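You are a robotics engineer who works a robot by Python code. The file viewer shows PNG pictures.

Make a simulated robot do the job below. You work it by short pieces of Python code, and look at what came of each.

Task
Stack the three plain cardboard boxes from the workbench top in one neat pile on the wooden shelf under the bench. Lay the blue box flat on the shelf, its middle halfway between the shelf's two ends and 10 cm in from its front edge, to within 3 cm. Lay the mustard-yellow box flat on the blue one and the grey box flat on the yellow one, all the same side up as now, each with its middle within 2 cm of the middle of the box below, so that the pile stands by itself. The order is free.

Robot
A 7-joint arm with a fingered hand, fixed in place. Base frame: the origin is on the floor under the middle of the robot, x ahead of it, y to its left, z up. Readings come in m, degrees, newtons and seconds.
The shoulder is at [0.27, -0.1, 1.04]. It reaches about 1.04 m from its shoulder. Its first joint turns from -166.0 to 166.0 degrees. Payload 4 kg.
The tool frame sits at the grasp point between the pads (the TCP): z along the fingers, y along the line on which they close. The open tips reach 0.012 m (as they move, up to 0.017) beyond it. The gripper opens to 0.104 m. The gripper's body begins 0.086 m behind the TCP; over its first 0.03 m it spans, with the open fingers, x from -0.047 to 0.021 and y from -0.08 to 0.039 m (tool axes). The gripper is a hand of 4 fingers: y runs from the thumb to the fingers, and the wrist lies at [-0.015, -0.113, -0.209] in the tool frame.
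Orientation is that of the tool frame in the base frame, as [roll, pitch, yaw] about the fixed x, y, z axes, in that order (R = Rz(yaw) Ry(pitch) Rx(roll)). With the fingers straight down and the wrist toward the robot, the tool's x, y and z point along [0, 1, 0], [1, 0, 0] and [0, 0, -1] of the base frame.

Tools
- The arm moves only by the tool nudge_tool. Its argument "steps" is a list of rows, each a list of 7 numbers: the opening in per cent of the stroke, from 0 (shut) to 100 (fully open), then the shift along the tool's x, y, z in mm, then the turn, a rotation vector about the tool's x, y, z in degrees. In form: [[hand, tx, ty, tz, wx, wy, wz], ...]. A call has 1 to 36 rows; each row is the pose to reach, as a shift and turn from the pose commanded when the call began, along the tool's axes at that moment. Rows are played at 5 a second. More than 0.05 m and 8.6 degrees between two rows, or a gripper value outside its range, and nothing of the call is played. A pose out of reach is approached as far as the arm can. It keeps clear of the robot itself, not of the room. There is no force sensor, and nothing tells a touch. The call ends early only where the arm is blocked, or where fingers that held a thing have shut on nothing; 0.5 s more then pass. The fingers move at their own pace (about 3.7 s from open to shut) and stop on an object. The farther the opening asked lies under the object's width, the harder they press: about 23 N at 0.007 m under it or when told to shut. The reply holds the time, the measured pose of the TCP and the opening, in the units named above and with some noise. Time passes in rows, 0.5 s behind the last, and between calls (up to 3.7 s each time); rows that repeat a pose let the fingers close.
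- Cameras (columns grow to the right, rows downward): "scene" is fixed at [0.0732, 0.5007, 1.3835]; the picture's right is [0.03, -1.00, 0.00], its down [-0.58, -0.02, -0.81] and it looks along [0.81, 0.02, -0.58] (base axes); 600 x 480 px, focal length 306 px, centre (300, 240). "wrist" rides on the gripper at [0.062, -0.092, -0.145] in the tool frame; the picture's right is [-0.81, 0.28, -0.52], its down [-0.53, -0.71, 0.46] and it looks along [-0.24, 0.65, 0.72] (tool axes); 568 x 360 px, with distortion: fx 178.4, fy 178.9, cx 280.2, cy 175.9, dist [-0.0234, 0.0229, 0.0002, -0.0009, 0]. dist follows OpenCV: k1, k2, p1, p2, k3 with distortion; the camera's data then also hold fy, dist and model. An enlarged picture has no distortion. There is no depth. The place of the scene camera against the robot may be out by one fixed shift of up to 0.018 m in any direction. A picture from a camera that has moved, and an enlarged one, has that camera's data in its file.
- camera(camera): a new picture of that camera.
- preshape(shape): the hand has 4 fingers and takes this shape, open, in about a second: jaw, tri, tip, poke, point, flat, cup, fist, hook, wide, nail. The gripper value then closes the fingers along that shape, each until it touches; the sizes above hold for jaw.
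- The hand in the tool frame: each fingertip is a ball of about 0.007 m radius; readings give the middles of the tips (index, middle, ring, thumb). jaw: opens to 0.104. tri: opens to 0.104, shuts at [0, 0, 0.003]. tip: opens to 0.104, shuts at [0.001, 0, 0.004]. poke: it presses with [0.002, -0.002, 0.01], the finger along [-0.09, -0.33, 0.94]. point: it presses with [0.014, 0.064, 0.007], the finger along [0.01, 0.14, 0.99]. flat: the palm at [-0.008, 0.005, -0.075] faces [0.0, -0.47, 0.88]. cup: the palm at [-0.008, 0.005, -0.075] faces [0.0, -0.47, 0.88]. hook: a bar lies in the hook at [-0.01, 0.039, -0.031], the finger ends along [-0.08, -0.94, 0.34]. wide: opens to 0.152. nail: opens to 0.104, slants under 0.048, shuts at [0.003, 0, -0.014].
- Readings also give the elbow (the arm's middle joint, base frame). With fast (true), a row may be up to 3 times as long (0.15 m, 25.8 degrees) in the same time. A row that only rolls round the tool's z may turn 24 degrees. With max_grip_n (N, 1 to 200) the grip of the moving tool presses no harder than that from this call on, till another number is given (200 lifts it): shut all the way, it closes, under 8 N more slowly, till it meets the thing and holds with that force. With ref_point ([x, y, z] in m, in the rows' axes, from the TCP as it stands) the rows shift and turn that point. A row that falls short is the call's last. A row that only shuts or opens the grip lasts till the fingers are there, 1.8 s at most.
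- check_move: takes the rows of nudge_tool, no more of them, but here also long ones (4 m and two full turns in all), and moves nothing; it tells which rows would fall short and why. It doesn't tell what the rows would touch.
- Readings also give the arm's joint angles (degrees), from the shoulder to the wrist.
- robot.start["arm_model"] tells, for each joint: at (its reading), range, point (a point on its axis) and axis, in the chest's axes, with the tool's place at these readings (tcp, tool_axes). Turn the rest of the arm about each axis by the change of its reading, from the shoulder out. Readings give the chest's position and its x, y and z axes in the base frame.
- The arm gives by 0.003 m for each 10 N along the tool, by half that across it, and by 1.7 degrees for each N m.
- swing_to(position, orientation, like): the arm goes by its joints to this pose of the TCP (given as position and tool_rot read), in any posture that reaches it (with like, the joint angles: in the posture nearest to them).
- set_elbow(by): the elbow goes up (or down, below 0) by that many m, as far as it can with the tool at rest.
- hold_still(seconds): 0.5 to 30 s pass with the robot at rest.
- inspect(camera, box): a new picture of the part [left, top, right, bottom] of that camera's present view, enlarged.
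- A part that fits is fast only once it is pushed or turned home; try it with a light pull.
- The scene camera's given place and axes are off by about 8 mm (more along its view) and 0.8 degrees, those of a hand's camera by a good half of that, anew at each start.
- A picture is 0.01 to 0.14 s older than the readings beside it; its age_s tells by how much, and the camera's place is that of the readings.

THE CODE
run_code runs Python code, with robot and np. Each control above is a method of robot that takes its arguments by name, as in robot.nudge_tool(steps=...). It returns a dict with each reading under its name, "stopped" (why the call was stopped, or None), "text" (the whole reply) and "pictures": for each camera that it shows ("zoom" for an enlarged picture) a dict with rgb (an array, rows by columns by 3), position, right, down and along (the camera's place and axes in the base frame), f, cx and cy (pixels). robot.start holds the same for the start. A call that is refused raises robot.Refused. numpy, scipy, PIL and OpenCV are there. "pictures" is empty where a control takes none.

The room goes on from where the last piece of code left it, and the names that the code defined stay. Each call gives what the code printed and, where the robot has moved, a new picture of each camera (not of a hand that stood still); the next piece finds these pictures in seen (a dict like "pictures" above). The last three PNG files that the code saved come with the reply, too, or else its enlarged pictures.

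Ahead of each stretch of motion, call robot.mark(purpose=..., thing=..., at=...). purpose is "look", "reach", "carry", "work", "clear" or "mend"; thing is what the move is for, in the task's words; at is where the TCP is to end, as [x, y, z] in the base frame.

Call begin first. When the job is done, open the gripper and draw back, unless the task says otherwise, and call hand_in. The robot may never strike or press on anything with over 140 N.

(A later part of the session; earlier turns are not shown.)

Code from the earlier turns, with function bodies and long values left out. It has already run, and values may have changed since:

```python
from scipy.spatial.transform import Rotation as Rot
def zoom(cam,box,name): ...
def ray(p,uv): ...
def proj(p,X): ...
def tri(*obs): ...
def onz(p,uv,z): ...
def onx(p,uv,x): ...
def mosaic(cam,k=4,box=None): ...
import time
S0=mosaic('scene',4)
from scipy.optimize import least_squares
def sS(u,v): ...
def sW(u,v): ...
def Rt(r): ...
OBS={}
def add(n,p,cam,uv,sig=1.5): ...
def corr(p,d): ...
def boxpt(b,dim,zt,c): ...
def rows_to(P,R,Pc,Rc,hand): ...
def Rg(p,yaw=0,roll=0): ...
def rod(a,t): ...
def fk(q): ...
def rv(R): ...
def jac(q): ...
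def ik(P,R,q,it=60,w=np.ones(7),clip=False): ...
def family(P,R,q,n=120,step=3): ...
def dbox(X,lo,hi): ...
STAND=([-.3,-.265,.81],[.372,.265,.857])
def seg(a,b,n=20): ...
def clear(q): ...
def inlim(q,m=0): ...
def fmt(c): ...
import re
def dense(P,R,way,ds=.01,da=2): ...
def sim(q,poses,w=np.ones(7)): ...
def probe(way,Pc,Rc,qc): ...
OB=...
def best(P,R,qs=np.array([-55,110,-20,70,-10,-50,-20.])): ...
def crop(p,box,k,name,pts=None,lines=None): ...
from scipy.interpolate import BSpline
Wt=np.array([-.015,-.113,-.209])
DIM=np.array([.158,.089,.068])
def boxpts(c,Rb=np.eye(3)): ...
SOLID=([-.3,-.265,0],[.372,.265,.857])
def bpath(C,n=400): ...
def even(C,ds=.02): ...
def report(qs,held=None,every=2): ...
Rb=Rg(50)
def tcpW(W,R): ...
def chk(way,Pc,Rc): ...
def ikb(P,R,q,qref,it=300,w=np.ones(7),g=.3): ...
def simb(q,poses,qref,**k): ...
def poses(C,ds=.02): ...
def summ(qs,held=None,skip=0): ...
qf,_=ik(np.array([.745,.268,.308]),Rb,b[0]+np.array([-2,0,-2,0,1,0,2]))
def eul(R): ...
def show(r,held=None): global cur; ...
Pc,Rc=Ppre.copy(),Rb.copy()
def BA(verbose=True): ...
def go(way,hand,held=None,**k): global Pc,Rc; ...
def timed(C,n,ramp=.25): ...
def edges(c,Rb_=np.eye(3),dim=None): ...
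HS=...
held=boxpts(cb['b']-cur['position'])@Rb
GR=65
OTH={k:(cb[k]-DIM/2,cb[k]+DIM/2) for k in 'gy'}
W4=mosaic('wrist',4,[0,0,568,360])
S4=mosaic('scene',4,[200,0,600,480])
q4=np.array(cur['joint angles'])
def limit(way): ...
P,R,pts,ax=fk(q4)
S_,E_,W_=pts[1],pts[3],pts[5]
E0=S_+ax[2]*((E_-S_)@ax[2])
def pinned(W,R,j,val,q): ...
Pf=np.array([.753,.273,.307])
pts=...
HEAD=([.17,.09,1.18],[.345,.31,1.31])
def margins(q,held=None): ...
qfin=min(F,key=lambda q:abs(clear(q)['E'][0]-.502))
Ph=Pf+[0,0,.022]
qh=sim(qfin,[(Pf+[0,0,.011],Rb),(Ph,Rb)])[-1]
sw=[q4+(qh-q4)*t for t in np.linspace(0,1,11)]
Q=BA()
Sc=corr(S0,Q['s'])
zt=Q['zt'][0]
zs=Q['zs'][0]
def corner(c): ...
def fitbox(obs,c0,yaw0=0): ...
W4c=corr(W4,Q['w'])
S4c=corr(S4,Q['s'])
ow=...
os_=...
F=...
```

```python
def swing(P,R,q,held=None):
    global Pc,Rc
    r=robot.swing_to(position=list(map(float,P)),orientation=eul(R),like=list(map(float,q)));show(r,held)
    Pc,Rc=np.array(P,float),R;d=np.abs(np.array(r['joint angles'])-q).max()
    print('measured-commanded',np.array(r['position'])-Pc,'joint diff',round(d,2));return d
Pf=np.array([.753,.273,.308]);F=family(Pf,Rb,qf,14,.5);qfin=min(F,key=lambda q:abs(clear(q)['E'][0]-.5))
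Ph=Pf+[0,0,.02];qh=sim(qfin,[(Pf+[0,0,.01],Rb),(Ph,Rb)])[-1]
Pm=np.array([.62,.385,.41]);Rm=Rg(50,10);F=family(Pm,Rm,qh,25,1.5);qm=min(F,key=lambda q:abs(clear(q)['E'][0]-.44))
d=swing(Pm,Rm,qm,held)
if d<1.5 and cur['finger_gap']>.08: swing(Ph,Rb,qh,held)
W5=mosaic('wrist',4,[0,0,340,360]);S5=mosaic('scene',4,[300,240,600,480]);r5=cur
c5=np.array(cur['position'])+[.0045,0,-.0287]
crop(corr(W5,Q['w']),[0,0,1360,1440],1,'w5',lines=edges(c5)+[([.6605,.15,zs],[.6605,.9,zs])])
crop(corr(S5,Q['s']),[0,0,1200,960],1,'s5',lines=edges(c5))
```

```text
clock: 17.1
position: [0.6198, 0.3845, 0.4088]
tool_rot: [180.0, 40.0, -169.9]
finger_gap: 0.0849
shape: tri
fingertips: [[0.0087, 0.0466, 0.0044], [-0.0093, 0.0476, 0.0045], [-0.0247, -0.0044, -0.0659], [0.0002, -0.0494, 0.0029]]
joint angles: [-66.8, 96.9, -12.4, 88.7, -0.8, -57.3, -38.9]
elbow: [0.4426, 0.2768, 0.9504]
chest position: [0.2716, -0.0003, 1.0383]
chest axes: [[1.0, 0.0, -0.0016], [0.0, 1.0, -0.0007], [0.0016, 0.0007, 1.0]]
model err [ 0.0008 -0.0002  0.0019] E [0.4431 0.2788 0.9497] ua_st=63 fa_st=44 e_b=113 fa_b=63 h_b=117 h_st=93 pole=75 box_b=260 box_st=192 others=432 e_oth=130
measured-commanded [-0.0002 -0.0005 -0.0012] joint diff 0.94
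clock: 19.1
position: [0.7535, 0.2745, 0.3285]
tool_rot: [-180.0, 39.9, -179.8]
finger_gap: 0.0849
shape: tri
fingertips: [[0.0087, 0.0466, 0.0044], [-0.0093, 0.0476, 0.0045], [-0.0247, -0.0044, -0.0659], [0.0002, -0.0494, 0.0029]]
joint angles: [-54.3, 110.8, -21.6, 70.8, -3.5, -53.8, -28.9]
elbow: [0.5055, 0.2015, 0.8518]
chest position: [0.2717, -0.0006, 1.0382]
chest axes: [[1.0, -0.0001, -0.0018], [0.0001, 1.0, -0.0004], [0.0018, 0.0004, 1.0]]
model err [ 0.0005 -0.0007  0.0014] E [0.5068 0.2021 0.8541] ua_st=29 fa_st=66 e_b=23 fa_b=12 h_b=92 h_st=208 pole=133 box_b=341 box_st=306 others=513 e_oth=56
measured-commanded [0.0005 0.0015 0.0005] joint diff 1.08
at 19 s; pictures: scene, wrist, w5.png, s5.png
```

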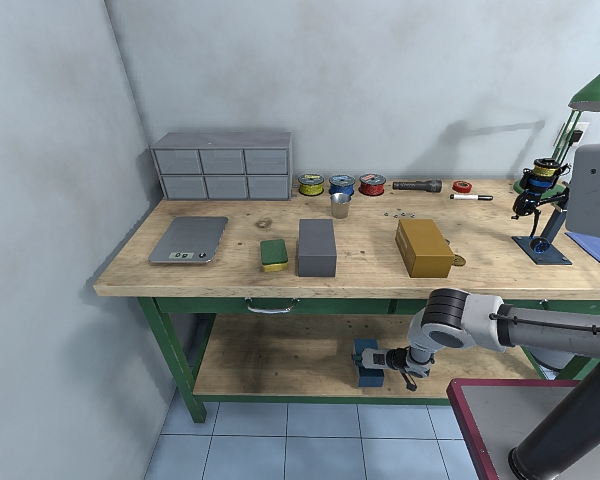

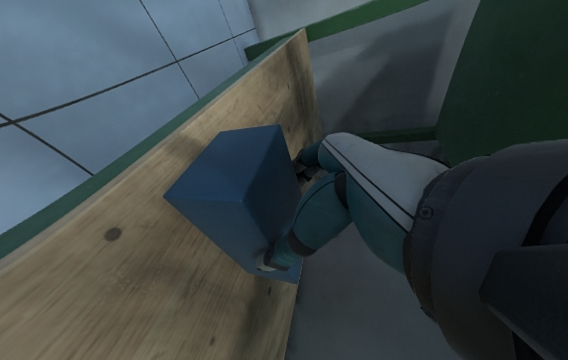

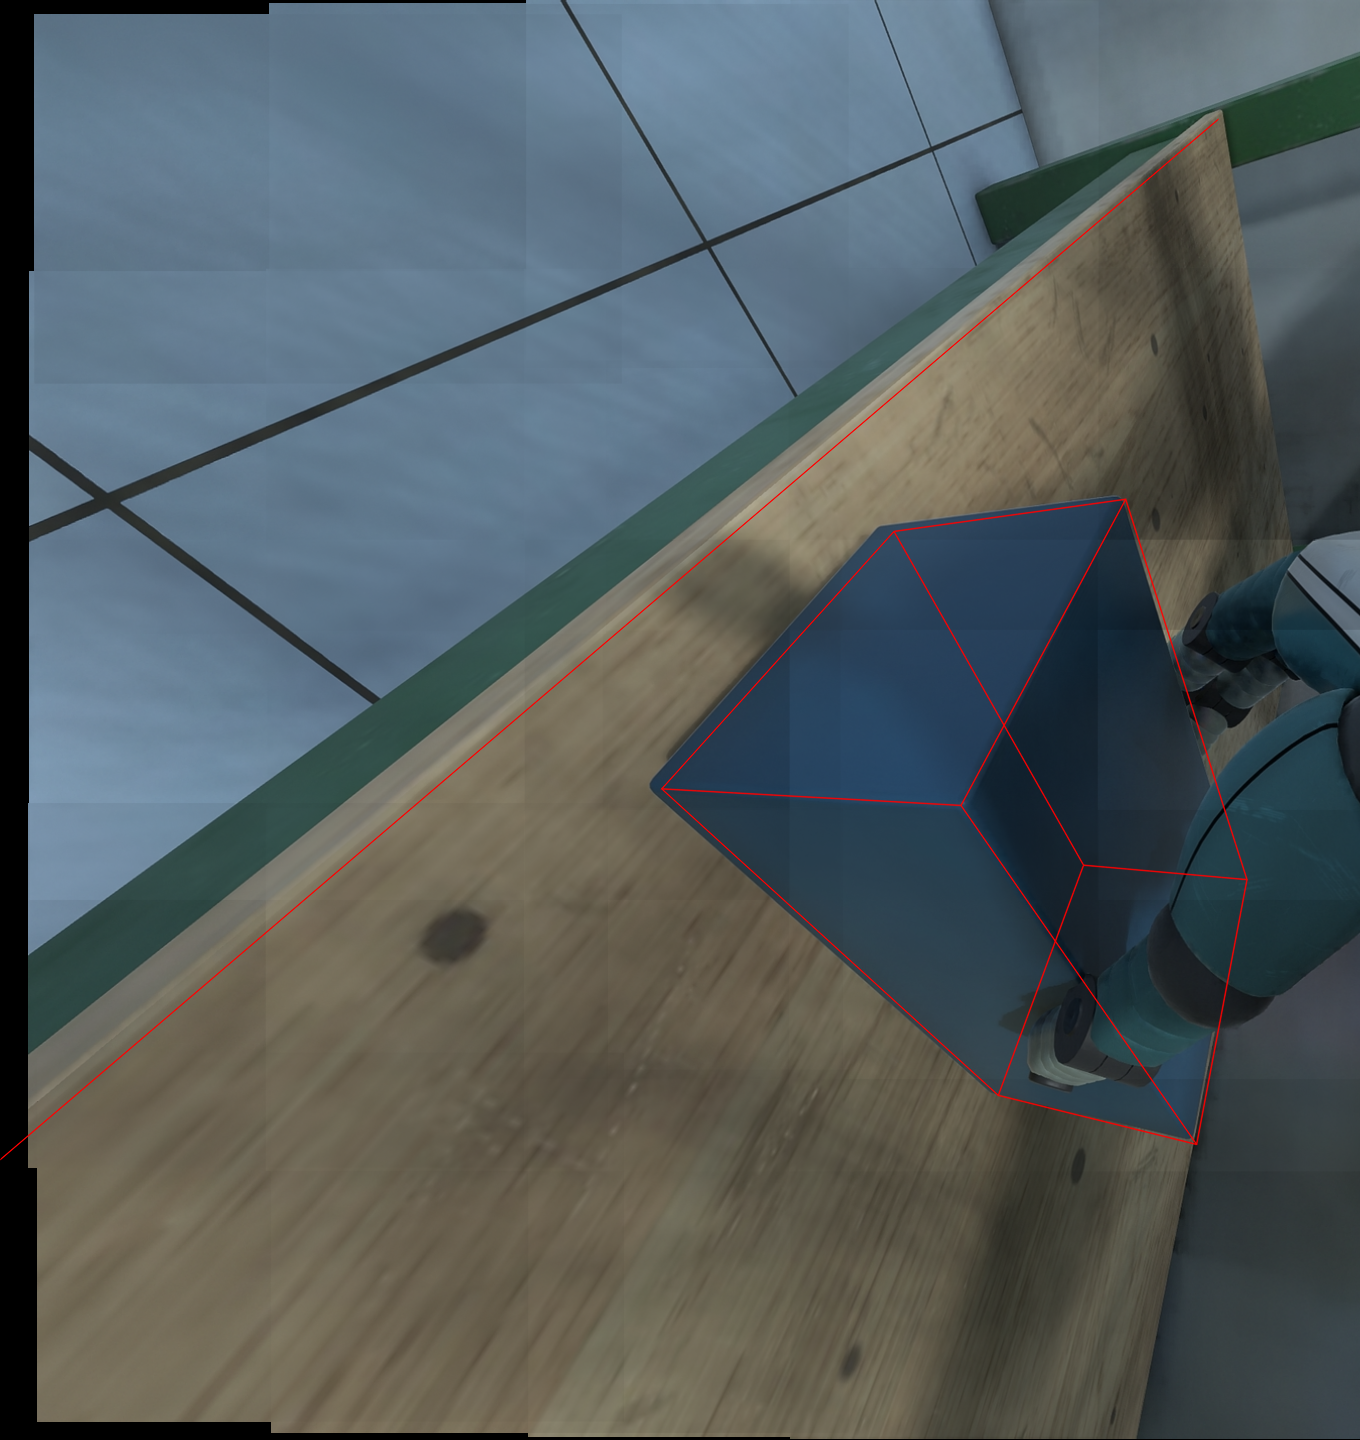

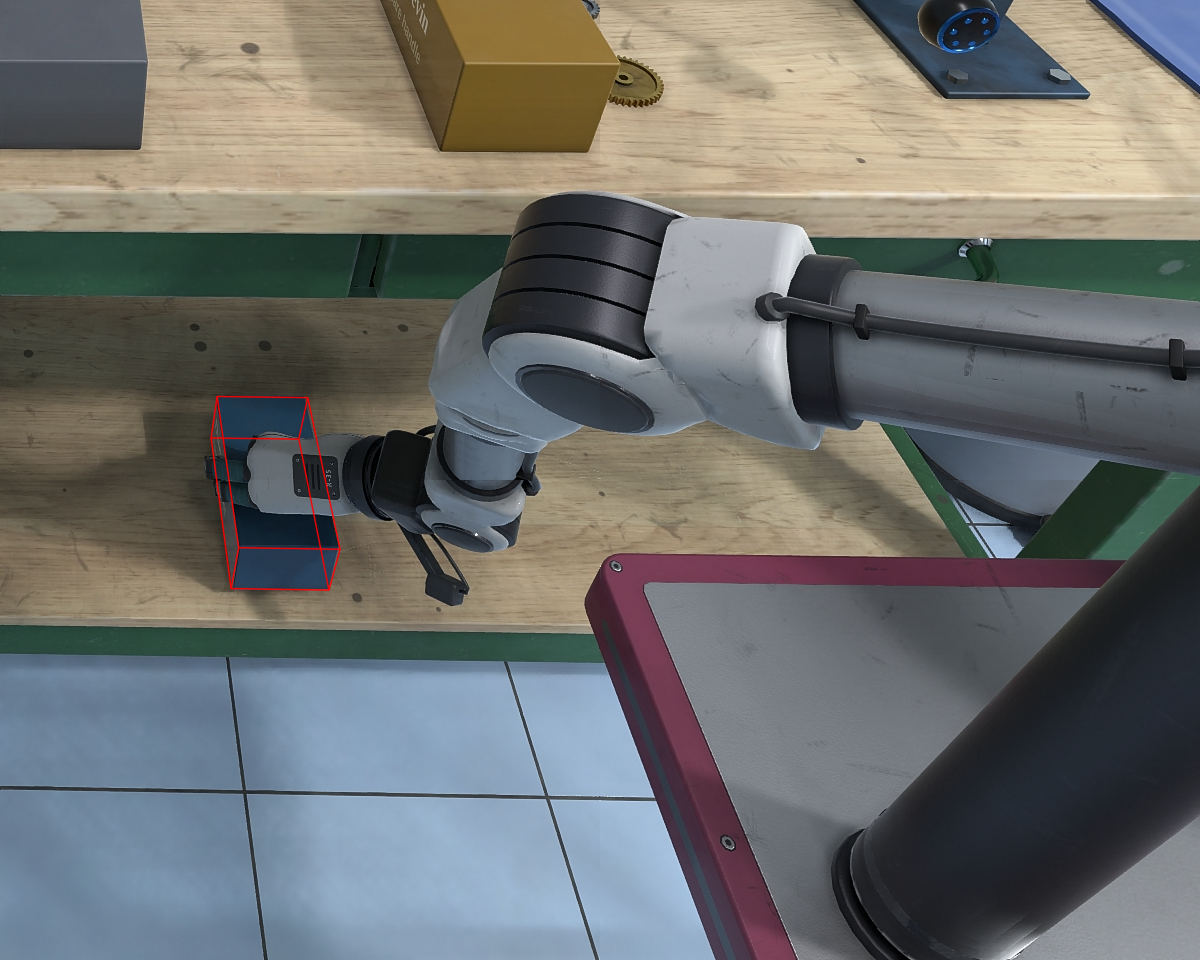

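```python
OBS.pop('H_k7')
for n,uv in {'F_0_2':(108,499),'F_0_1':(707,244),'F_0_0':(932,149),'H_k5':(453,936),'H_k2':(1154,344),'H_k1':(1156,519),'H_k10':(1078,1165),'H_k11':(850,1360),'H_fl':(1221,111)}.items():add(n,W5,'w',sW(*uv))
add('H_k10',S0,'s',sS(1315,1173));add('H_k11',S0,'s',sS(1440,1157))
Q=BA();Sc=corr(S0,Q['s']);zt=Q['zt'][0];zs=Q['zs'][0]
print(Q['H_fl'],Q['H_fr'],[onz(Sc,sS(*u),zs) for u in [(1200,1418),(1600,1425),(778,1128),(1800,1137),(1945,1360)]])
cb={k:np.r_[Q[k][:2],zt+Q['dim'][2]/2] for k in 'gby'}
W5c=corr(W5,Q['w']+Q['V%.3f_%.3f_%.3f'%tuple(W5['position'])])
ow=[(W5c,c,uv,3) for c,uv in {'fl':(1120,493),'fl0':(880,526),'fr0':(647,786),'fr':(963,805),'br0':(995,1094),'br':(1194,1143)}.items()]
x,e=fitbox(ow,c5);print(x,e,x[:3]-cur['position'],'gap under box',x[2]-Q['dim'][2]/2-zs)
print([onz(W5c,u,zs) for u in [(30,1120),(600,640)]])
```

```text
B_g_fr [0.6326 0.4352 0.9184] [ 0.9  0.5 -3.  -2.7  0.4 -0.5]
K_tip2 [0.5387 0.2977 1.1817] [ 1.  -1.1  3.1  8.5]
K_tip3 [0.4198 0.3266 1.1799] [-1.   3.7 -0.5 -6.1]
K_1tip0 [0.6758 0.4064 0.9523] [ 0.2 -0.   4.1  1.5]
K_1tip1 [0.689  0.4082 0.9619] [-0.5 -3.6]
K_1tip3 [0.6811 0.289  0.9584] [  2.9 -11.2]
H_k11 [0.8497 0.1582 0.245 ] [  0.8   1.  -41.4 110.6]
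s [-0.0026  0.0145  0.0201 -0.0062 -0.0002  0.0151] +- [0.0022 0.0015 0.0019 0.0017 0.003  0.0025]
w [-0.0028 -0.0009 -0.0045  0.0121 -0.0055 -0.0013] +- [0.0008 0.001  0.0013 0.0032 0.0021 0.0027]
zt [0.8504] +- [0.0011]
zs [0.245] +- [0.0011]
tile [ 0.6136  0.8858 -0.0005  0.2998] +- [0.0023 0.0014 0.0037 0.0004]
dim [0.1572 0.0889 0.0679] +- [0.0009 0.0005 0.0005]
g [0.7112 0.4797 0.    ] +- [0.0011 0.0009 0.0056]
b [ 0.7105  0.3503 -0.0001] +- [0.0011 0.0008 0.005 ]
y [ 0.7107  0.2111 -0.0001] +- [0.0014 0.001  0.0054]
V0.389_0.387_1.329 [-0.0013  0.0002  0.0003 -0.0011  0.0001 -0.0012] +- [0.0009 0.0008 0.0009 0.0022 0.0021 0.0021]
V0.435_0.319_0.561 [ 0.0001 -0.0004 -0.0001  0.0018 -0.0002  0.0003] +- [0.0009 0.0009 0.0009 0.0021 0.0021 0.002 ]
V0.612_0.181_0.400 [ 0.0009  0.0001  0.0003 -0.0005  0.0007 -0.0012] +- [0.0009 0.0008 0.0009 0.0019 0.0022 0.002 ]
V0.539_0.257_1.032 [ 0.      0.     -0.0008  0.0011 -0.0013  0.0019] +- [0.0008 0.0008 0.0008 0.0019 0.0018 0.0019]
[0.6597 0.9256] [ 0.6582 -0.3834] [array([0.6589, 0.4047, 0.245 ]), array([0.6576, 0.0025, 0.245 ]), array([1.0312, 0.9279, 0.245 ]), array([ 1.03  , -0.3837,  0.245 ]), array([ 0.7318, -0.3839,  0.245 ])]
[ 0.7556  0.2734  0.3011 -1.158   0.6113  0.2876] 1.3018540646707304 [ 0.0021 -0.0011 -0.0274] gap under box 0.02214845404689922
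[array([0.66  , 0.1625, 0.245 ]), array([0.6604, 0.2524, 0.245 ])]
at 19 s; pictures: none, as the robot has not moved
```

```python
OBS.pop('H_k11')
qc=np.array(cur['joint angles'])
way=[(Pc+np.array([.001,-.001,-.0225])*t,Rc) for t in (.15,.45,.72,.9,1)]
qs=sim(qc,way);print(summ(qs,held),chk(way,Pc,Rc))
assert margins(qs[-1])['ua_st']>.012
r=go(way,GR,held);print('min-norm',np.round(qs[-1],1))
W6=mosaic('wrist',4,[90,60,340,330])
crop(corr(W6,Q['w']),[0,0,1000,1080],1,'w6')
```

```text
ua_st=16 fa_st=63 e_b=23 fa_b=15 h_b=68 h_st=207 pole=133 box_b=346 box_st=305 others=519 e_oth=58 every row is in reach
clock: 20.4
position: [0.7536, 0.2722, 0.3072]
tool_rot: [179.8, 39.9, -179.8]
finger_gap: 0.0844
shape: tri
fingertips: [[0.0087, 0.0466, 0.0044], [-0.0093, 0.0476, 0.0045], [-0.0247, -0.0044, -0.0659], [-0.0007, -0.0511, 0.0034]]
joint angles: [-53.3, 114.0, -21.5, 65.9, -3.0, -52.3, -29.5]
elbow: [0.5031, 0.1897, 0.8362]
joints allow a turn about the tool's z of: [30.0, -70.0]
chest position: [0.2715, -0.0008, 1.0383]
chest axes: [[1.0, 0.0, -0.0016], [0.0, 1.0, -0.0002], [0.0016, 0.0002, 1.0]]
model err [0.0006 0.0001 0.0013] E [0.5055 0.1892 0.833 ] ua_st=18 fa_st=64 e_b=24 fa_b=22 h_b=71 h_st=208 pole=137 box_b=362 box_st=307 others=535 e_oth=61
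measured-commanded [-0.0004  0.0002  0.0017] [0.1531 0.1003 0.3284]
min-norm [-53.4 114.4 -21.6  65.3  -2.6 -51.7 -29.4]
at 20 s; pictures: scene, wrist, w6.png
```

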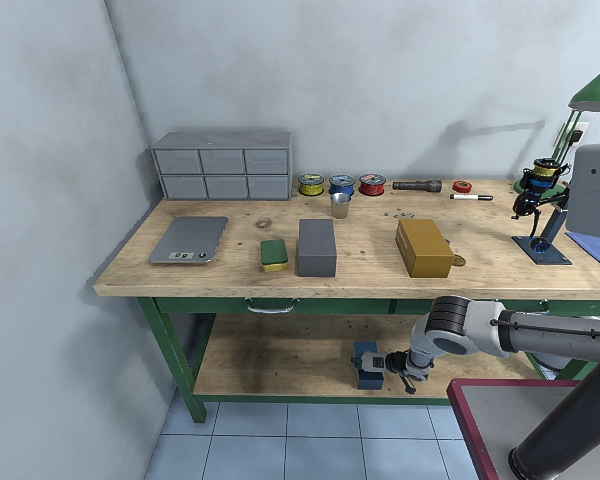

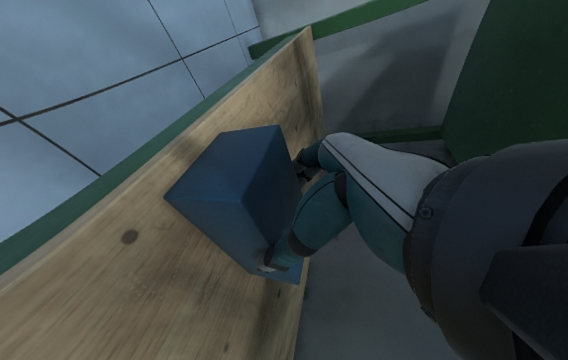

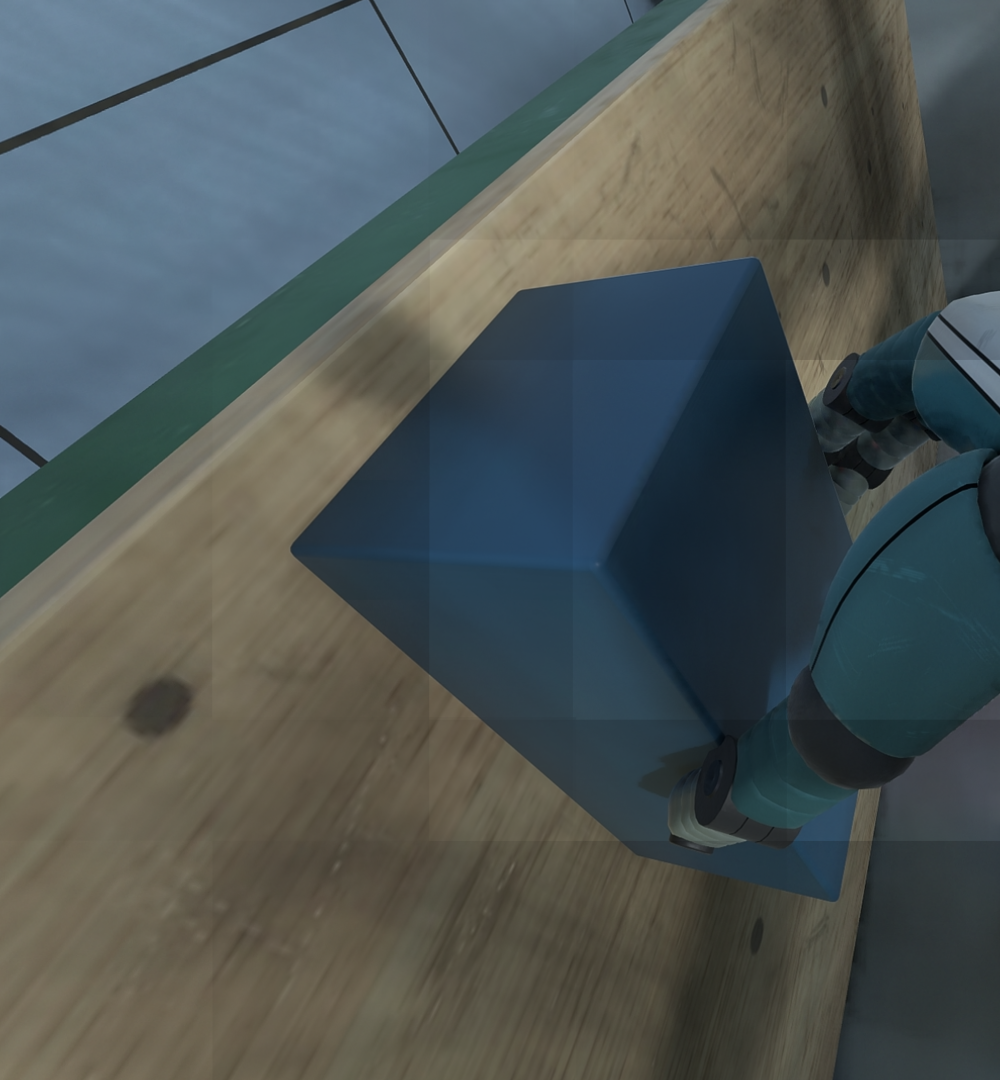

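```python
from scipy.optimize import minimize
qc=np.array(cur['joint angles'])
cb['B']=np.array([.757,.272,zs+.034])
def samp(C,n):
    C=np.array(C,float);k=2;t=np.r_[np.zeros(k),np.linspace(0,1,len(C)-k+1),np.ones(k)]
    return BSpline(t,C,k)(np.linspace(0,1,n))
def optimise(head,mid,tail,qstart,held=None,n=26,it=25,cap=.035,tmax=80):
    mid=np.array(mid,float);sc=np.array([.05,.05,.05,10,10]);free=np.ones(mid.shape,bool)
    if held is not None:free[:,3]=False
    def mk(x):
        d=np.zeros(mid.shape);d[free]=x[:-1];return np.vstack([head,mid+d*sc,tail])
    def cons(x):
        X=samp(mk(x),n)[1:];q=qstart;out=[]
        for i,a in enumerate(X):
            q,e=ik(a[:3],Rg(a[3],a[4]),q,2)
            if 1<=i<n-3:
                out+=[(v-x[-1]*.01)/.01 for v in margins(q,held).values()]+[(142-q[3])/3,(-q[5]-12)/3]
        return np.array(out)
    def obj(x):
        C=mk(x);X=samp(C,40);return -x[-1]+8*np.linalg.norm(np.diff(X[:,:3],axis=0),axis=1).sum()+2e-4*(np.diff(C[:,3:],axis=0)**2).sum()+3*(np.diff(C[:,:3],axis=0)**2).sum()
    t0=time.time();last=[None]
    def cbk(x):
        last[0]=x.copy()
        if time.time()-t0>tmax:raise TimeoutError
    try:minimize(obj,np.zeros(free.sum()+1),constraints=[dict(type='ineq',fun=cons)],bounds=[(-4,4)]*free.sum()+[(-10,cap*100)],method='SLSQP',options=dict(maxiter=it,eps=1e-3),callback=cbk)
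    except TimeoutError:pass
    print('margin',last[0][-1]*10,'t',time.time()-t0);return mk(last[0])
Gy=np.array([Q['y'][0]-.003,Q['y'][1]+.001,zt+Q['dim'][2]-.007]);PY=47
head=[list(Pc)+[50,0],list(Pc+[-.018,0,.04])+[50,0]]
tail=[list(Gy+[-.02,0,.05])+[PY,0],list(Gy)+[PY,0]]
mid=[[.62,.33,.39,50,25],[.5,.36,.52,50,45],[.49,.35,.72,50,45],[.5,.33,.92,50,40],[.6,.25,.98,48,10]]
Cr=optimise(head,mid,tail,qc);print(np.round(Cr,3))
way=timed(Cr,34,.15);qs=sim(qc,way);report(qs,None,2);print(summ(qs))
```

```text
margin 25.49236284498379 t 19.353479146957397
[[  0.754   0.272   0.306  50.      0.   ]
 [  0.736   0.272   0.346  50.      0.   ]
 [  0.593   0.323   0.47   44.554 -15.   ]
 [  0.549   0.303   0.606  74.586   5.   ]
 [  0.519   0.249   0.671  85.645   5.   ]
 [  0.555   0.242   0.813  74.112  10.592]
 [  0.588   0.238   0.864  64.482  10.649]
 [  0.688   0.212   0.961  47.      0.   ]
 [  0.708   0.212   0.911  47.      0.   ]]
[0.752 0.272 0.309] [-54 114 -21  66  -3 -52 -30] E [0.505 0.191 0.835] ua_st=18 fa_st=63 e_b=25 fa_b=23 h_b=71 h_st=206 pole=136 e_oth=61
[0.739 0.274 0.33 ] [-56 110 -20  73  -1 -55 -30] E [0.5   0.209 0.857] ua_st=27 fa_st=59 e_b=30 fa_b=20 h_b=92 h_st=191 pole=127 e_oth=64
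[0.71  0.282 0.365] [-60 105 -18  83   4 -58 -33] E [0.482 0.239 0.893] ua_st=40 fa_st=51 e_b=53 fa_b=29 h_b=114 h_st=155 pole=108 e_oth=82
[0.67  0.295 0.403] [-65 100 -15  92  13 -60 -36] E [0.453 0.269 0.931] ua_st=53 fa_st=41 e_b=95 fa_b=57 h_b=119 h_st=105 pole=83 e_oth=116
[0.631 0.308 0.441] [-70  94 -12  99  21 -61 -38] E [0.425 0.291 0.971] ua_st=73 fa_st=28 e_b=140 fa_b=89 h_b=130 h_st=59 pole=61 e_oth=152
[0.597 0.315 0.484] [-71  87 -10 108  20 -61 -36] E [0.415 0.3   1.023] ua_st=118 fa_st=21 e_b=181 fa_b=106 h_b=120 h_st=34 pole=53 e_oth=176
[0.572 0.313 0.534] [-68  78  -9 118   6 -60 -31] E [0.438 0.288 1.09 ] ua_st=130 fa_st=49 e_b=222 fa_b=95 h_b=95 h_st=30 pole=59 e_oth=189
[0.555 0.302 0.586] [-60  68  -8 125 -15 -55 -25] E [0.481 0.25  1.161] ua_st=130 fa_st=87 e_b=273 fa_b=58 h_b=51 h_st=44 pole=34 e_oth=220
[0.536 0.279 0.634] [-53  60  -6 130 -32 -49 -18] E [0.51  0.204 1.218] ua_st=130 fa_st=109 e_b=322 fa_b=36 h_b=27 h_st=53 pole=25 e_oth=263
[0.527 0.254 0.682] [-48  52  -5 135 -40 -46 -14] E [0.513 0.165 1.269] ua_st=130 fa_st=119 e_b=371 fa_b=43 h_b=24 h_st=54 pole=25 e_oth=312
[0.536 0.246 0.737] [-47  43  -6 139 -44 -42 -13] E [0.49  0.131 1.322] ua_st=130 fa_st=141 e_b=427 fa_b=77 h_b=29 h_st=61 pole=27 e_oth=373
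[0.551 0.243 0.791] [-47  34  -7 141 -48 -38 -13] E [0.459 0.096 1.367] ua_st=130 fa_st=172 e_b=477 fa_b=121 h_b=26 h_st=86 pole=28 e_oth=431
[0.574 0.24  0.842] [-48  27  -9 142 -49 -36 -15] E [0.427 0.063 1.401] ua_st=130 fa_st=205 e_b=518 fa_b=162 h_b=25 h_st=118 pole=30 e_oth=480
[0.609 0.232 0.884] [-50  21 -13 142 -44 -34 -21] E [0.401 0.039 1.42 ] ua_st=130 fa_st=232 e_b=544 fa_b=192 h_b=44 h_st=148 pole=40 e_oth=513
[0.649 0.222 0.923] [-52  18 -17 141 -37 -33 -28] E [0.383 0.021 1.432] ua_st=130 fa_st=258 e_b=562 fa_b=215 h_b=82 h_st=178 pole=52 e_oth=535
[0.691 0.214 0.934] [-53  19 -21 139 -30 -35 -35] E [0.388 0.03  1.428] ua_st=130 fa_st=268 e_b=558 fa_b=212 h_b=93 h_st=196 pole=45 e_oth=526
[0.706 0.212 0.915] [-52  23 -22 138 -29 -38 -36] E [0.407 0.051 1.414] ua_st=130 fa_st=259 e_b=541 fa_b=189 h_b=74 h_st=193 pole=32 e_oth=501
[0.708 0.212 0.911] [-52  24 -22 138 -29 -39 -36] E [0.41  0.054 1.411] ua_st=130 fa_st=258 e_b=537 fa_b=185 h_b=70 h_st=193 pole=30 e_oth=496
ua_st=18 fa_st=21 e_b=25 fa_b=20 h_b=24 h_st=29 pole=25 e_oth=61
at 20 s; pictures: none, as the robot has not moved
```

```python
HS=np.vstack([HS,[[0,-.06,.002,.01],[.008,.057,.003,.008],[-.008,.059,.004,.008]]])
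def bestm(P,R):
    F=[q for q in family(np.array(P),R,qf,22,2) if inlim(q)]
    sc=[min(min(margins(q).values()),min(margins(ik(P+np.array([-.015,0,.035]),R,q)[0]).values())) for q in F];i=int(np.argmax(sc));return F[i],sc[i]
for z,ps in [(.375,(40,43,46,50)),(.443,(34,37,40,43,46))]:
    for p in ps:
        q,m=bestm(np.array([.753,.272,z]),Rg(p));print(z,p,round(m,3),np.round(q),np.round(clear(q)['E'],3),summ([q]))
PY=44;Ry=Rg(PY);held_y=boxpts(np.array([.004,0,-.028]))@Ry
Pfy=np.array([.753,.272,.375]);qfy,_=bestm(Pfy,Ry)
OTHall=dict(OTH);OTH={k:OTHall[k] for k in ('g','sponge')}
head=[list(Pfy)+[PY,0],list(Pfy+[-.01,0,.04])+[PY,0]]
tail=[list(Gy+[-.0,0,.05])+[PY,0],list(Gy)+[PY,0]]
mid=[[.62,.33,.45,PY,25],[.5,.36,.56,PY,50],[.48,.35,.74,PY,55],[.48,.33,.96,PY,50],[.58,.25,.98,PY,20]]
Cy=optimise(head,mid,tail,qfy,held_y);print(np.round(Cy,3))
way=timed(Cy,34,.15);qs=sim(qfy,way);report(qs,held_y,2);print(summ(qs[:-3],held_y))
```

```text
0.375 40 0.025 [-60. 108. -23.  79.   8. -62. -37.] [0.483 0.23  0.873] ua_st=28 fa_st=47 e_b=48 fa_b=29 h_b=111 h_st=180 pole=111 e_oth=81
0.375 43 0.026 [-61. 108. -25.  80.   5. -60. -32.] [0.479 0.233 0.875] ua_st=28 fa_st=44 e_b=52 fa_b=28 h_b=106 h_st=188 pole=108 e_oth=85
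0.375 46 0.026 [-61. 108. -27.  80.   3. -59. -26.] [0.475 0.236 0.877] ua_st=27 fa_st=42 e_b=56 fa_b=28 h_b=96 h_st=196 pole=105 e_oth=88
0.375 50 0.025 [-63. 108. -30.  80.  -1. -57. -18.] [0.469 0.24  0.877] ua_st=25 fa_st=37 e_b=62 fa_b=27 h_b=85 h_st=207 pole=101 e_oth=94
0.443 34 0.036 [-65. 103. -25.  91.  13. -68. -37.] [0.457 0.261 0.912] ua_st=41 fa_st=40 e_b=83 fa_b=35 h_b=75 h_st=166 pole=88 e_oth=107
0.443 37 0.034 [-66. 102. -27.  91.  10. -66. -32.] [0.452 0.264 0.915] ua_st=40 fa_st=38 e_b=89 fa_b=34 h_b=64 h_st=173 pole=84 e_oth=112
0.443 40 0.033 [-67. 102. -29.  92.   8. -65. -27.] [0.447 0.267 0.916] ua_st=39 fa_st=37 e_b=94 fa_b=32 h_b=53 h_st=180 pole=80 e_oth=117
0.443 43 0.026 [-69. 103. -32.  92.   5. -63. -20.] [0.437 0.271 0.914] ua_st=32 fa_st=29 e_b=102 fa_b=35 h_b=42 h_st=188 pole=74 e_oth=126
0.443 46 0.015 [-71. 104. -36.  92.   3. -62. -12.] [0.422 0.275 0.906] ua_st=17 fa_st=16 e_b=113 fa_b=30 h_b=32 h_st=196 pole=63 e_oth=141
margin -53.80055430757203 t 16.51325273513794
[[ 0.753  0.272  0.375 44.     0.   ]
 [ 0.743  0.272  0.415 44.     0.   ]
 [ 0.703  0.302  0.54  44.     1.398]
 [ 0.7    0.299  0.579 44.    10.   ]
 [ 0.665  0.306  0.607 44.    15.   ]
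 [ 0.646  0.222  1.051 44.    10.   ]
 [ 0.7    0.215  0.939 44.     1.261]
 [ 0.708  0.212  0.961 44.     0.   ]
 [ 0.708  0.212  0.911 44.     0.   ]]
[0.752 0.272 0.379] [-61 107 -26  81   5 -60 -29] E [0.475 0.237 0.879] ua_st=28 fa_st=42 e_b=56 fa_b=29 h_b=99 h_st=190 pole=105 box_b=293 box_st=305 others=480 e_oth=190
[0.746 0.273 0.401] [-63 104 -26  86   4 -62 -29] E [0.471 0.249 0.9  ] ua_st=39 fa_st=46 e_b=65 fa_b=24 h_b=80 h_st=184 pole=99 box_b=270 box_st=299 others=458 e_oth=183
[0.734 0.28  0.443] [-65  99 -26  94   3 -64 -28] E [0.462 0.267 0.939] ua_st=62 fa_st=57 e_b=94 fa_b=21 h_b=49 h_st=172 pole=89 box_b=228 box_st=287 others=416 e_oth=176
[0.718 0.291 0.493] [-68  92 -26 102   2 -65 -28] E [0.448 0.284 0.986] ua_st=93 fa_st=71 e_b=139 fa_b=31 h_b=28 h_st=158 pole=76 box_b=179 box_st=271 others=365 e_oth=185
[0.704 0.3   0.543] [-70  86 -27 109  -1 -67 -27] E [0.435 0.293 1.033] ua_st=126 fa_st=80 e_b=185 fa_b=24 h_b=9 h_st=149 pole=66 box_b=128 box_st=259 others=313 e_oth=209
[0.685 0.302 0.591] [-71  81 -30 116 -11 -73 -27] E [0.428 0.295 1.07 ] ua_st=130 fa_st=95 e_b=224 fa_b=8 h_b=-7 h_st=150 pole=62 box_b=81 box_st=239 others=263 e_oth=235
[0.669 0.298 0.64 ] [-73  75 -32 123 -14 -75 -27] E [0.413 0.294 1.115] ua_st=130 fa_st=111 e_b=269 fa_b=1 h_b=-8 h_st=138 pole=39 box_b=32 box_st=221 others=217 e_oth=273
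[0.664 0.289 0.692] [-74  68 -35 129 -18 -74 -27] E [0.402 0.285 1.165] ua_st=130 fa_st=125 e_b=316 fa_b=4 h_b=-22 h_st=132 pole=-3 box_b=-20 box_st=214 others=173 e_oth=315
[0.66  0.28  0.744] [-76  61 -39 134 -22 -72 -26] E [0.389 0.268 1.217] ua_st=130 fa_st=140 e_b=363 fa_b=30 h_b=-42 h_st=132 pole=-33 box_b=-59 box_st=208 others=136 e_oth=360
[0.657 0.27  0.796] [-78  53 -43 137 -27 -69 -26] E [0.374 0.243 1.269] ua_st=130 fa_st=157 e_b=415 fa_b=75 h_b=-25 h_st=129 pole=-54 box_b=-56 box_st=204 others=114 e_oth=412
[0.655 0.26  0.848] [-80  45 -47 140 -32 -64 -25] E [0.356 0.207 1.322] ua_st=130 fa_st=184 e_b=469 fa_b=124 h_b=-17 h_st=133 pole=-66 box_b=-23 box_st=201 others=114 e_oth=474
[0.653 0.25  0.9  ] [-83  35 -52 142 -38 -57 -23] E [0.335 0.158 1.372] ua_st=130 fa_st=219 e_b=524 fa_b=175 h_b=34 h_st=153 pole=-58 box_b=-11 box_st=199 others=125 e_oth=541
[0.653 0.239 0.952] [-87  25 -56 142 -44 -47 -22] E [0.316 0.095 1.415] ua_st=130 fa_st=260 e_b=575 fa_b=225 h_b=86 h_st=185 pole=-5 box_b=40 box_st=202 others=138 e_oth=613
[0.66  0.225 1.003] [-91  14 -61 140 -48 -35 -20] E [0.303 0.02  1.447] ua_st=130 fa_st=303 e_b=610 fa_b=274 h_b=136 h_st=224 pole=27 box_b=90 box_st=223 others=156 e_oth=681
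[0.687 0.217 0.968] [-86  24 -59 140 -43 -43 -19] E [0.318 0.087 1.419] ua_st=130 fa_st=282 e_b=576 fa_b=237 h_b=101 h_st=209 pole=1 box_b=55 box_st=242 others=169 e_oth=617
[0.707 0.212 0.939] [-83  31 -57 139 -38 -47 -17] E [0.335 0.13  1.392] ua_st=130 fa_st=267 e_b=540 fa_b=206 h_b=72 h_st=201 pole=-38 box_b=26 box_st=260 others=178 e_oth=567
[0.708 0.212 0.915] [-81  35 -55 139 -36 -51 -18] E [0.346 0.154 1.373] ua_st=130 fa_st=250 e_b=517 fa_b=183 h_b=49 h_st=188 pole=-57 box_b=3 box_st=260 others=179 e_oth=536
[0.708 0.212 0.911] [-81  36 -55 139 -35 -52 -18] E [0.348 0.158 1.369] ua_st=130 fa_st=247 e_b=514 fa_b=179 h_b=45 h_st=186 pole=-60 box_b=0 box_st=260 others=179 e_oth=531
ua_st=28 fa_st=42 e_b=56 fa_b=1 h_b=-42 h_st=129 pole=-69 box_b=-59 box_st=199 others=111 e_oth=176
at 20 s; pictures: none, as the robot has not moved
```

```python
def optimise2(head,mid,qstart,qend,held,n=22,it=30,cap=.032,tmax=80):
    mid=np.array(mid,float);sc=np.array([.05,.05,.05,10,10]);free=np.ones(mid.shape,bool);free[:,3]=False
    def mk(x):
        d=np.zeros(mid.shape);d[free]=x[:-1];return np.vstack([head,mid+d*sc])
    me=margins(qend,held)
    def cons(x):
        X=samp(mk(x),n)[1:];q=qstart;out=[];m=x[-1]*.01
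        for i,a in enumerate(X):
            q,e=ik(a[:3],Rg(a[3],a[4]),q,2)
            if i>=2: out+=[(v-m)/.01 for v in margins(q,held).values()]+[(142-q[3])/3,(-q[5]-12)/3]
        for t in np.linspace(.12,.88,7):
            out+=[(v-min(m,me[k]))/.01 for k,v in margins(q+(qend-q)*t,held).items()]
        return np.array(out)
    Pe=fk(qend)[0]
    def obj(x):
        C=mk(x);X=np.vstack([samp(C,40)[:,:3],Pe]);return -x[-1]*2+5*np.linalg.norm(np.diff(X,axis=0),axis=1).sum()+4e-4*((np.diff(C[:,3:],axis=0)**2).sum()+.5*C[-1,4]**2)+3*(np.diff(C[:,:3],axis=0)**2).sum()
    t0=time.time();last=[None]
    def cbk(x):
        last[0]=x.copy()
        if time.time()-t0>tmax:raise TimeoutError
    try:minimize(obj,np.zeros(free.sum()+1),constraints=[dict(type='ineq',fun=cons)],bounds=[(-2,2)]*free.sum()+[(-10,cap*100)],method='SLSQP',options=dict(maxiter=it,eps=1e-3),callback=cbk)
    except TimeoutError:pass
    print('margin',last[0][-1]*10,'t',time.time()-t0);return mk(last[0])
OTH=dict(OTHall)
head=[list(Pc)+[50,0],list(Pc+[-.02,0,.038])+[50,0]]
tail=[list(Gy+[-.022,0,.055])+[PY,0],list(Gy)+[PY,0]]
mid=Cr[2:-2].copy();mid[-1]=[.57,.235,.93,60,10];mid[-2]=[.535,.24,.82,76,10]
OB['ybox']=(cb['y']-DIM/2+[0,.012,0],cb['y']+DIM/2-[.1,.012,0])
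Cr=optimise(head,mid,tail,qc,n=30);OB.pop('ybox');print(np.round(Cr,3))
wayr=timed(Cr,32,.15);qsr=sim(qc,wayr);report(qsr,None,2);print(summ(qsr))
OTH={k:OTHall[k] for k in ('g','sponge')}
qhy=ik(Pfy+[-.002,0,.018],Ry,qfy)[0]
head=[list(Gy)+[PY,0],list(Gy+[0,0,.05])+[PY,0]]
mid=[[.56,.25,.975,PY,25],[.475,.36,.96,PY,45],[.475,.38,.78,PY,48],[.5,.39,.62,PY,45],[.53,.39,.55,PY,38]]
Cy=optimise2(head,mid,qsr[-1],qhy,held_y);print(np.round(Cy,3))
way=timed(Cy,26,.15);qs=sim(qsr[-1],way);report(qs,held_y,2);report([qs[-1]+(qhy-qs[-1])*t for t in np.linspace(0,1,7)],held_y,1)
```

```text
margin 25.37355142292114 t 26.304436922073364
[[  0.754   0.272   0.306  50.      0.   ]
 [  0.734   0.272   0.344  50.      0.   ]
 [  0.644   0.274   0.416  37.758 -14.038]
 [  0.61    0.272   0.553  63.682 -15.971]
 [  0.539   0.24    0.674  81.266  -1.53 ]
 [  0.539   0.245   0.806  79.464   5.665]
 [  0.597   0.21    0.935  69.293   1.824]
 [  0.686   0.212   0.966  44.      0.   ]
 [  0.708   0.212   0.911  44.      0.   ]]
[0.752 0.272 0.31 ] [-54 114 -21  67  -3 -52 -30] E [0.504 0.192 0.835] ua_st=18 fa_st=63 e_b=25 fa_b=23 h_b=47 h_st=205 pole=135 e_oth=61
[0.736 0.272 0.333] [-56 110 -20  74   0 -56 -31] E [0.497 0.212 0.859] ua_st=27 fa_st=57 e_b=33 fa_b=22 h_b=70 h_st=187 pole=125 e_oth=66
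[0.7   0.273 0.371] [-62 105 -17  85  11 -61 -36] E [0.469 0.247 0.891] ua_st=33 fa_st=39 e_b=66 fa_b=46 h_b=108 h_st=131 pole=99 e_oth=96
[0.658 0.274 0.414] [-68 100 -13  95  24 -65 -40] E [0.437 0.276 0.929] ua_st=44 fa_st=27 e_b=109 fa_b=81 h_b=144 h_st=70 pole=72 e_oth=136
[0.632 0.273 0.468] [-67  90 -11 107  22 -64 -36] E [0.442 0.288 0.998] ua_st=101 fa_st=41 e_b=145 fa_b=79 h_b=115 h_st=56 pole=72 e_oth=140
[0.615 0.271 0.526] [-63  79  -9 117  10 -60 -30] E [0.472 0.273 1.079] ua_st=130 fa_st=80 e_b=198 fa_b=66 h_b=65 h_st=60 pole=73 e_oth=157
[0.592 0.263 0.581] [-57  70  -8 126  -4 -58 -25] E [0.498 0.242 1.151] ua_st=130 fa_st=93 e_b=259 fa_b=51 h_b=41 h_st=57 pole=44 e_oth=204
[0.564 0.251 0.633] [-52  61  -7 133 -18 -54 -21] E [0.514 0.204 1.213] ua_st=130 fa_st=100 e_b=316 fa_b=45 h_b=28 h_st=52 pole=29 e_oth=257
[0.544 0.243 0.69 ] [-48  51  -5 138 -30 -48 -18] E [0.511 0.161 1.275] ua_st=130 fa_st=112 e_b=377 fa_b=53 h_b=27 h_st=51 pole=25 e_oth=319
[0.539 0.243 0.75 ] [-46  41  -4 140 -39 -40 -14] E [0.487 0.118 1.335] ua_st=130 fa_st=142 e_b=439 fa_b=92 h_b=25 h_st=59 pole=31 e_oth=387
[0.547 0.24  0.809] [-43  31  -2 142 -46 -34  -9] E [0.454 0.07  1.384] ua_st=130 fa_st=183 e_b=493 fa_b=141 h_b=33 h_st=95 pole=39 e_oth=452
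[0.566 0.229 0.865] [-40  21  -1 142 -54 -28  -3] E [0.418 0.022 1.42 ] ua_st=130 fa_st=227 e_b=536 fa_b=190 h_b=21 h_st=140 pole=56 e_oth=510
[0.595 0.216 0.916] [-38  14  -2 142 -57 -24  -1] E [ 0.382 -0.014  1.442] ua_st=130 fa_st=267 e_b=568 fa_b=233 h_b=53 h_st=180 pole=72 e_oth=554
[0.643 0.211 0.951] [-44  11  -8 141 -39 -24 -23] E [ 0.364 -0.019  1.447] ua_st=130 fa_st=283 e_b=580 fa_b=249 h_b=86 h_st=199 pole=67 e_oth=567
[0.691 0.212 0.939] [-49  18 -15 140 -23 -35 -43] E [0.391 0.02  1.43 ] ua_st=130 fa_st=263 e_b=558 fa_b=212 h_b=73 h_st=192 pole=54 e_oth=531
[0.706 0.212 0.916] [-48  23 -16 139 -22 -40 -45] E [0.415 0.043 1.414] ua_st=130 fa_st=249 e_b=536 fa_b=184 h_b=49 h_st=186 pole=40 e_oth=500
[0.708 0.212 0.911] [-48  24 -16 139 -22 -41 -45] E [0.418 0.047 1.411] ua_st=130 fa_st=247 e_b=533 fa_b=179 h_b=45 h_st=186 pole=38 e_oth=495
ua_st=18 fa_st=25 e_b=25 fa_b=21 h_b=21 h_st=51 pole=25 e_oth=61
margin 32.0 t 15.227759838104248
[[ 0.708  0.212  0.911 44.     0.   ]
 [ 0.708  0.212  0.961 44.     0.   ]
 [ 0.611  0.261  0.937 44.    30.705]
 [ 0.487  0.318  0.972 44.    58.636]
 [ 0.485  0.3    0.793 44.    63.982]
 [ 0.542  0.352  0.632 44.    41.46 ]
 [ 0.551  0.429  0.45  44.    18.   ]]
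[0.707 0.212 0.918] [-48  23 -16 139 -23 -40 -44] E [0.414 0.042 1.415] ua_st=130 fa_st=251 e_b=537 fa_b=185 h_b=51 h_st=189 pole=41 box_b=5 box_st=260 others=179 e_oth=603
[0.69  0.221 0.949] [-46  17 -14 139 -31 -36 -41] E [0.391 0.011 1.432] ua_st=130 fa_st=272 e_b=559 fa_b=217 h_b=83 h_st=202 pole=60 box_b=37 box_st=240 others=162 e_oth=642
[0.63  0.251 0.945] [-43  17  -9 142 -51 -42 -37] E [0.392 0.003 1.434] ua_st=130 fa_st=261 e_b=560 fa_b=216 h_b=79 h_st=187 pole=66 box_b=32 box_st=173 others=110 e_oth=648
[0.567 0.281 0.95 ] [-43  15  -6 142 -65 -45 -34] E [ 0.384 -0.     1.438] ua_st=130 fa_st=257 e_b=564 fa_b=224 h_b=88 h_st=175 pole=65 box_b=38 box_st=113 others=74 e_oth=657
[0.506 0.307 0.949] [-45  16  -3 142 -75 -48 -33] E [0.381 0.007 1.437] ua_st=130 fa_st=248 e_b=563 fa_b=228 h_b=97 h_st=132 pole=53 box_b=38 box_st=62 others=96 e_oth=656
[0.486 0.309 0.885] [-45  26  -2 142 -72 -53 -46] E [0.43  0.058 1.401] ua_st=130 fa_st=194 e_b=515 fa_b=167 h_b=58 h_st=77 pole=34 box_b=34 box_st=38 others=101 e_oth=583
[0.489 0.307 0.815] [-45  38  -3 141 -66 -58 -58] E [0.481 0.107 1.346] ua_st=130 fa_st=148 e_b=451 fa_b=103 h_b=46 h_st=47 pole=33 box_b=30 box_st=42 others=104 e_oth=497
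[0.503 0.316 0.747] [-46  50  -2 137 -56 -62 -66] E [0.517 0.149 1.281] ua_st=130 fa_st=115 e_b=381 fa_b=54 h_b=44 h_st=61 pole=32 box_b=58 box_st=53 others=131 e_oth=412
[0.522 0.336 0.683] [-47  60  -1 131 -44 -65 -69] E [0.536 0.183 1.216] ua_st=130 fa_st=102 e_b=313 fa_b=42 h_b=34 h_st=79 pole=40 box_b=44 box_st=80 others=174 e_oth=339
[0.535 0.36  0.619] [-49  70   2 124 -32 -66 -70] E [0.539 0.212 1.15 ] ua_st=130 fa_st=92 e_b=245 fa_b=43 h_b=54 h_st=78 pole=59 box_b=59 box_st=112 others=229 e_oth=275
[0.543 0.386 0.554] [-51  78   4 114 -20 -66 -70] E [0.533 0.233 1.085] ua_st=130 fa_st=88 e_b=180 fa_b=46 h_b=102 h_st=61 pole=83 box_b=118 box_st=135 others=290 e_oth=226
[0.549 0.412 0.492] [-54  87   7 103 -10 -65 -70] E [0.518 0.246 1.022] ua_st=123 fa_st=83 e_b=122 fa_b=37 h_b=139 h_st=43 pole=107 box_b=180 box_st=146 others=352 e_oth=190
[0.551 0.427 0.456] [-55  92   9  96  -4 -63 -71] E [0.507 0.25  0.986] ua_st=103 fa_st=74 e_b=92 fa_b=41 h_b=160 h_st=33 pole=116 box_b=216 box_st=155 others=388 e_oth=180
[0.551 0.429 0.45 ] [-56  93   9  94  -3 -63 -71] E [0.505 0.251 0.98 ] ua_st=99 fa_st=73 e_b=89 fa_b=43 h_b=164 h_st=32 pole=115 box_b=222 box_st=156 others=394 e_oth=179
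[0.551 0.429 0.45 ] [-56  93   9  94  -3 -63 -71] E [0.505 0.251 0.98 ] ua_st=99 fa_st=73 e_b=89 fa_b=43 h_b=164 h_st=32 pole=115 box_b=222 box_st=156 others=394 e_oth=179
[0.584 0.395 0.426] [-57  95   3  93  -2 -62 -64] E [0.5   0.251 0.964] ua_st=89 fa_st=79 e_b=79 fa_b=38 h_b=149 h_st=56 pole=113 box_b=246 box_st=164 others=420 e_oth=178
[0.618 0.363 0.408] [-58  97  -3  91  -1 -62 -57] E [0.495 0.25  0.948] ua_st=78 fa_st=81 e_b=71 fa_b=33 h_b=135 h_st=82 pole=111 box_b=263 box_st=183 others=438 e_oth=179
[0.652 0.334 0.396] [-59  99  -8  89   1 -62 -50] E [0.49  0.249 0.933] ua_st=68 fa_st=71 e_b=65 fa_b=28 h_b=121 h_st=108 pole=109 box_b=274 box_st=210 others=453 e_oth=180
[0.686 0.309 0.39 ] [-60 101 -14  87   2 -62 -43] E [0.485 0.248 0.919] ua_st=57 fa_st=62 e_b=61 fa_b=25 h_b=109 h_st=135 pole=107 box_b=280 box_st=241 others=462 e_oth=181
[0.719 0.288 0.389] [-61 103 -20  85   3 -61 -36] E [0.48  0.246 0.905] ua_st=46 fa_st=54 e_b=59 fa_b=23 h_b=97 h_st=162 pole=105 box_b=281 box_st=272 others=467 e_oth=183
[0.751 0.272 0.393] [-62 105 -26  84   4 -61 -29] E [0.474 0.243 0.891] ua_st=36 fa_st=46 e_b=59 fa_b=23 h_b=86 h_st=189 pole=103 box_b=278 box_st=303 others=466 e_oth=185
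at 20 s; pictures: none, as the robot has not moved
```

```python
def swiv(q,deg):
    P,R,_,_=fk(q);q=np.array(q,float);n=int(np.ceil(abs(deg)/2)) if deg else 0
    for _ in range(n):
        N=np.linalg.svd(jac(q)[2])[2][-1];N=N/N[2];q,_e=ik(P,R,q+N*deg/n,5)
    return q
def pintest(qs,d):
    way=[];ms=[];sl=[]
    for q in qs:
        q=swiv(q,-d);q[4:]=[0,-55,-172];P,R,_,_=fk(q);way.append((P,R));m=margins(q);ms.append((round(m['pole']*1e3),round(min(m['ua_st'],m['fa_st'])*1e3)))
        N=np.linalg.svd(jac(q)[2])[2][-1];sl.append(N[6]/N[2])
    t=chk(way,Pc,Rc);m=re.search(r'\(row (\d+):',t)
    print(d,'slope',round(max(sl),2),'min',np.min(ms,0),t[:150],ms[int(m[1])-1] if m else '')
for d in (0,4,8,12,16):pintest(qsr[9:],d)
for d in (0,3,5,7):pintest(qsr[:10],d)
for d in (0,4,8,12,16):pintest(qs,d)
print(chk(wayr,Pc,Rc))
```

```text
0 slope -0.25 min [26 58] every row is in reach 
4 slope -0.25 min [14 40] every row is in reach 
8 slope -0.26 min [ 2 22] would fall short: row 8, 9, 10, 11, 12, 13, 14, 15, 16, 17, 18, 19, 20, 21, 22, 23 (row 8: the arm would meet the robot's body; short by 0.017 m and 2 (2, 113)
12 slope -0.27 min [-9  5] would fall short: row 8, 9, 10, 11, 12, 13, 14, 15, 16, 17, 18, 19, 20, 21, 22, 23 (row 8: the arm would meet the robot's body; short by 0.016 m and 2 (-9, 113)
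16 slope -0.28 min [-18 -12] would fall short: row 8, 9, 10, 11, 12, 13, 14, 15, 16, 17, 18, 19, 20, 21, 22, 23 (row 8: the arm would meet the robot's body; short by 0.015 m and 2 (-18, 113)
0 slope -1.1 min [69 19] every row is in reach 
3 slope -1.11 min [54  8] every row is in reach 
5 slope -1.11 min [43 -3] would fall short: row 6, 7, 8 (row 6: the arm would meet the robot's body; short by 0.03 m and 2.0 degrees; another posture of the arm reaches the las (59, -2)
7 slope -1.12 min [ 33 -14] would fall short: row 5, 6, 7, 8 (row 5: the arm would meet the robot's body; short by 0.018 m and 1.0 degrees; another posture of the arm reaches the (69, -1)
0 slope -0.3 min [32 73] every row is in reach 
4 slope -0.31 min [21 60] every row is in reach 
8 slope -0.31 min [ 9 48] every row is in reach 
12 slope -0.32 min [-2 36] every row is in reach 
16 slope -0.34 min [-13  25] every row is in reach 
every row is in reach
at 20 s; pictures: scene, wrist
```

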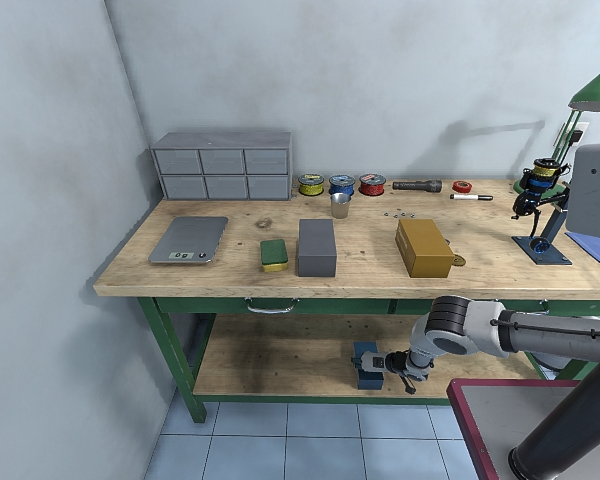

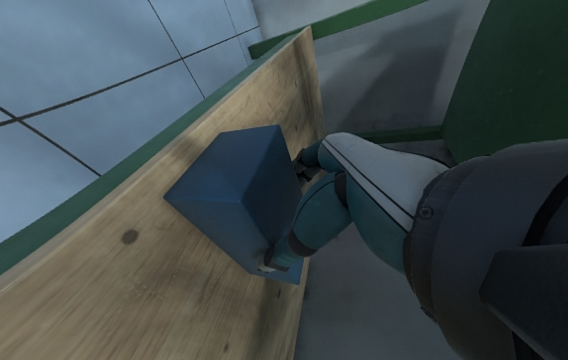

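```python
def timed2(C,n,a=0,b=1,ramp=.25):
    X,L=bpath(C);t=(np.arange(n*20)+.5)/(n*20)
    v=np.minimum(1,np.minimum(t,1-t)/ramp+.05);sx=np.cumsum(v)[19::20];sx=(a+(b-a)*sx/sx[-1])*L[-1]
    Y=np.stack([np.interp(sx,L,X[:,i]) for i in range(X.shape[1])],1)
    return [(y[:3],Rg(*y[3:])) for y in Y]
def stepmax(way):
    W=[(Pc,Rc)]+way;return max(np.linalg.norm(a[0]-b[0]) for a,b in zip(W,W[1:])),max(np.degrees(np.linalg.norm(rv(a[1]@b[1].T))) for a,b in zip(W,W[1:]))
OTH=dict(OTHall)
way=timed2(Cr,12,0,.27,.3);qs1=sim(qc,way);print(stepmax(way),summ(qs1),way[-1][0])
robot.mark(purpose='clear',thing='blue box',at=list(map(float,way[-1][0])))
r=go([(Pc,Rc)]+way,100);print('min-norm',np.round(qs1[-1],1))
W7=mosaic('wrist',4,[60,60,360,360]);S7=mosaic('scene',6,[320,320,420,400])
crop(corr(W7,Q['w']),[0,0,1200,1200],1,'w7',lines=edges(cb['B']))
crop(corr(S7,Q['s']),[0,0,600,480],2,'s7',lines=edges(cb['B']))
```

```text
(np.float64(0.02575018252736215), np.float64(3.8465108907956087)) ua_st=18 fa_st=25 e_b=25 fa_b=21 h_b=47 h_st=55 pole=69 e_oth=61 [0.6267 0.2731 0.4866]
clock: 26.4
position: [0.6277, 0.2733, 0.4861]
tool_rot: [180.0, 39.3, 165.0]
finger_gap: 0.101
shape: tri
fingertips: [[0.0091, 0.0537, 0.0036], [-0.0082, 0.0588, 0.0045], [-0.0244, -0.0078, -0.0556], [-0.0007, -0.0595, 0.0017]]
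joint angles: [-66.2, 86.7, -10.5, 110.2, 18.3, -62.9, -34.1]
elbow: [0.4491, 0.2845, 1.0272]
joints allow a turn about the tool's z of: [310.0, -250.0]
chest position: [0.2715, -0.0004, 1.0383]
chest axes: [[1.0, 0.0, -0.0016], [0.0, 1.0, -0.0006], [0.0016, 0.0006, 1.0]]
model err [ 0.0002 -0.0009  0.0016] E [0.4497 0.286  1.0246] ua_st=121 fa_st=49 e_b=161 fa_b=74 h_b=97 h_st=60 pole=77 e_oth=142
measured-commanded [ 0.001   0.0002 -0.0005] [-0.1086 -0.4049  0.0318]
min-norm [-65.9  86.7 -10.1 110.1  18.2 -62.8 -34.3]
at 26 s; pictures: scene, wrist, w7.png, s7.png
```

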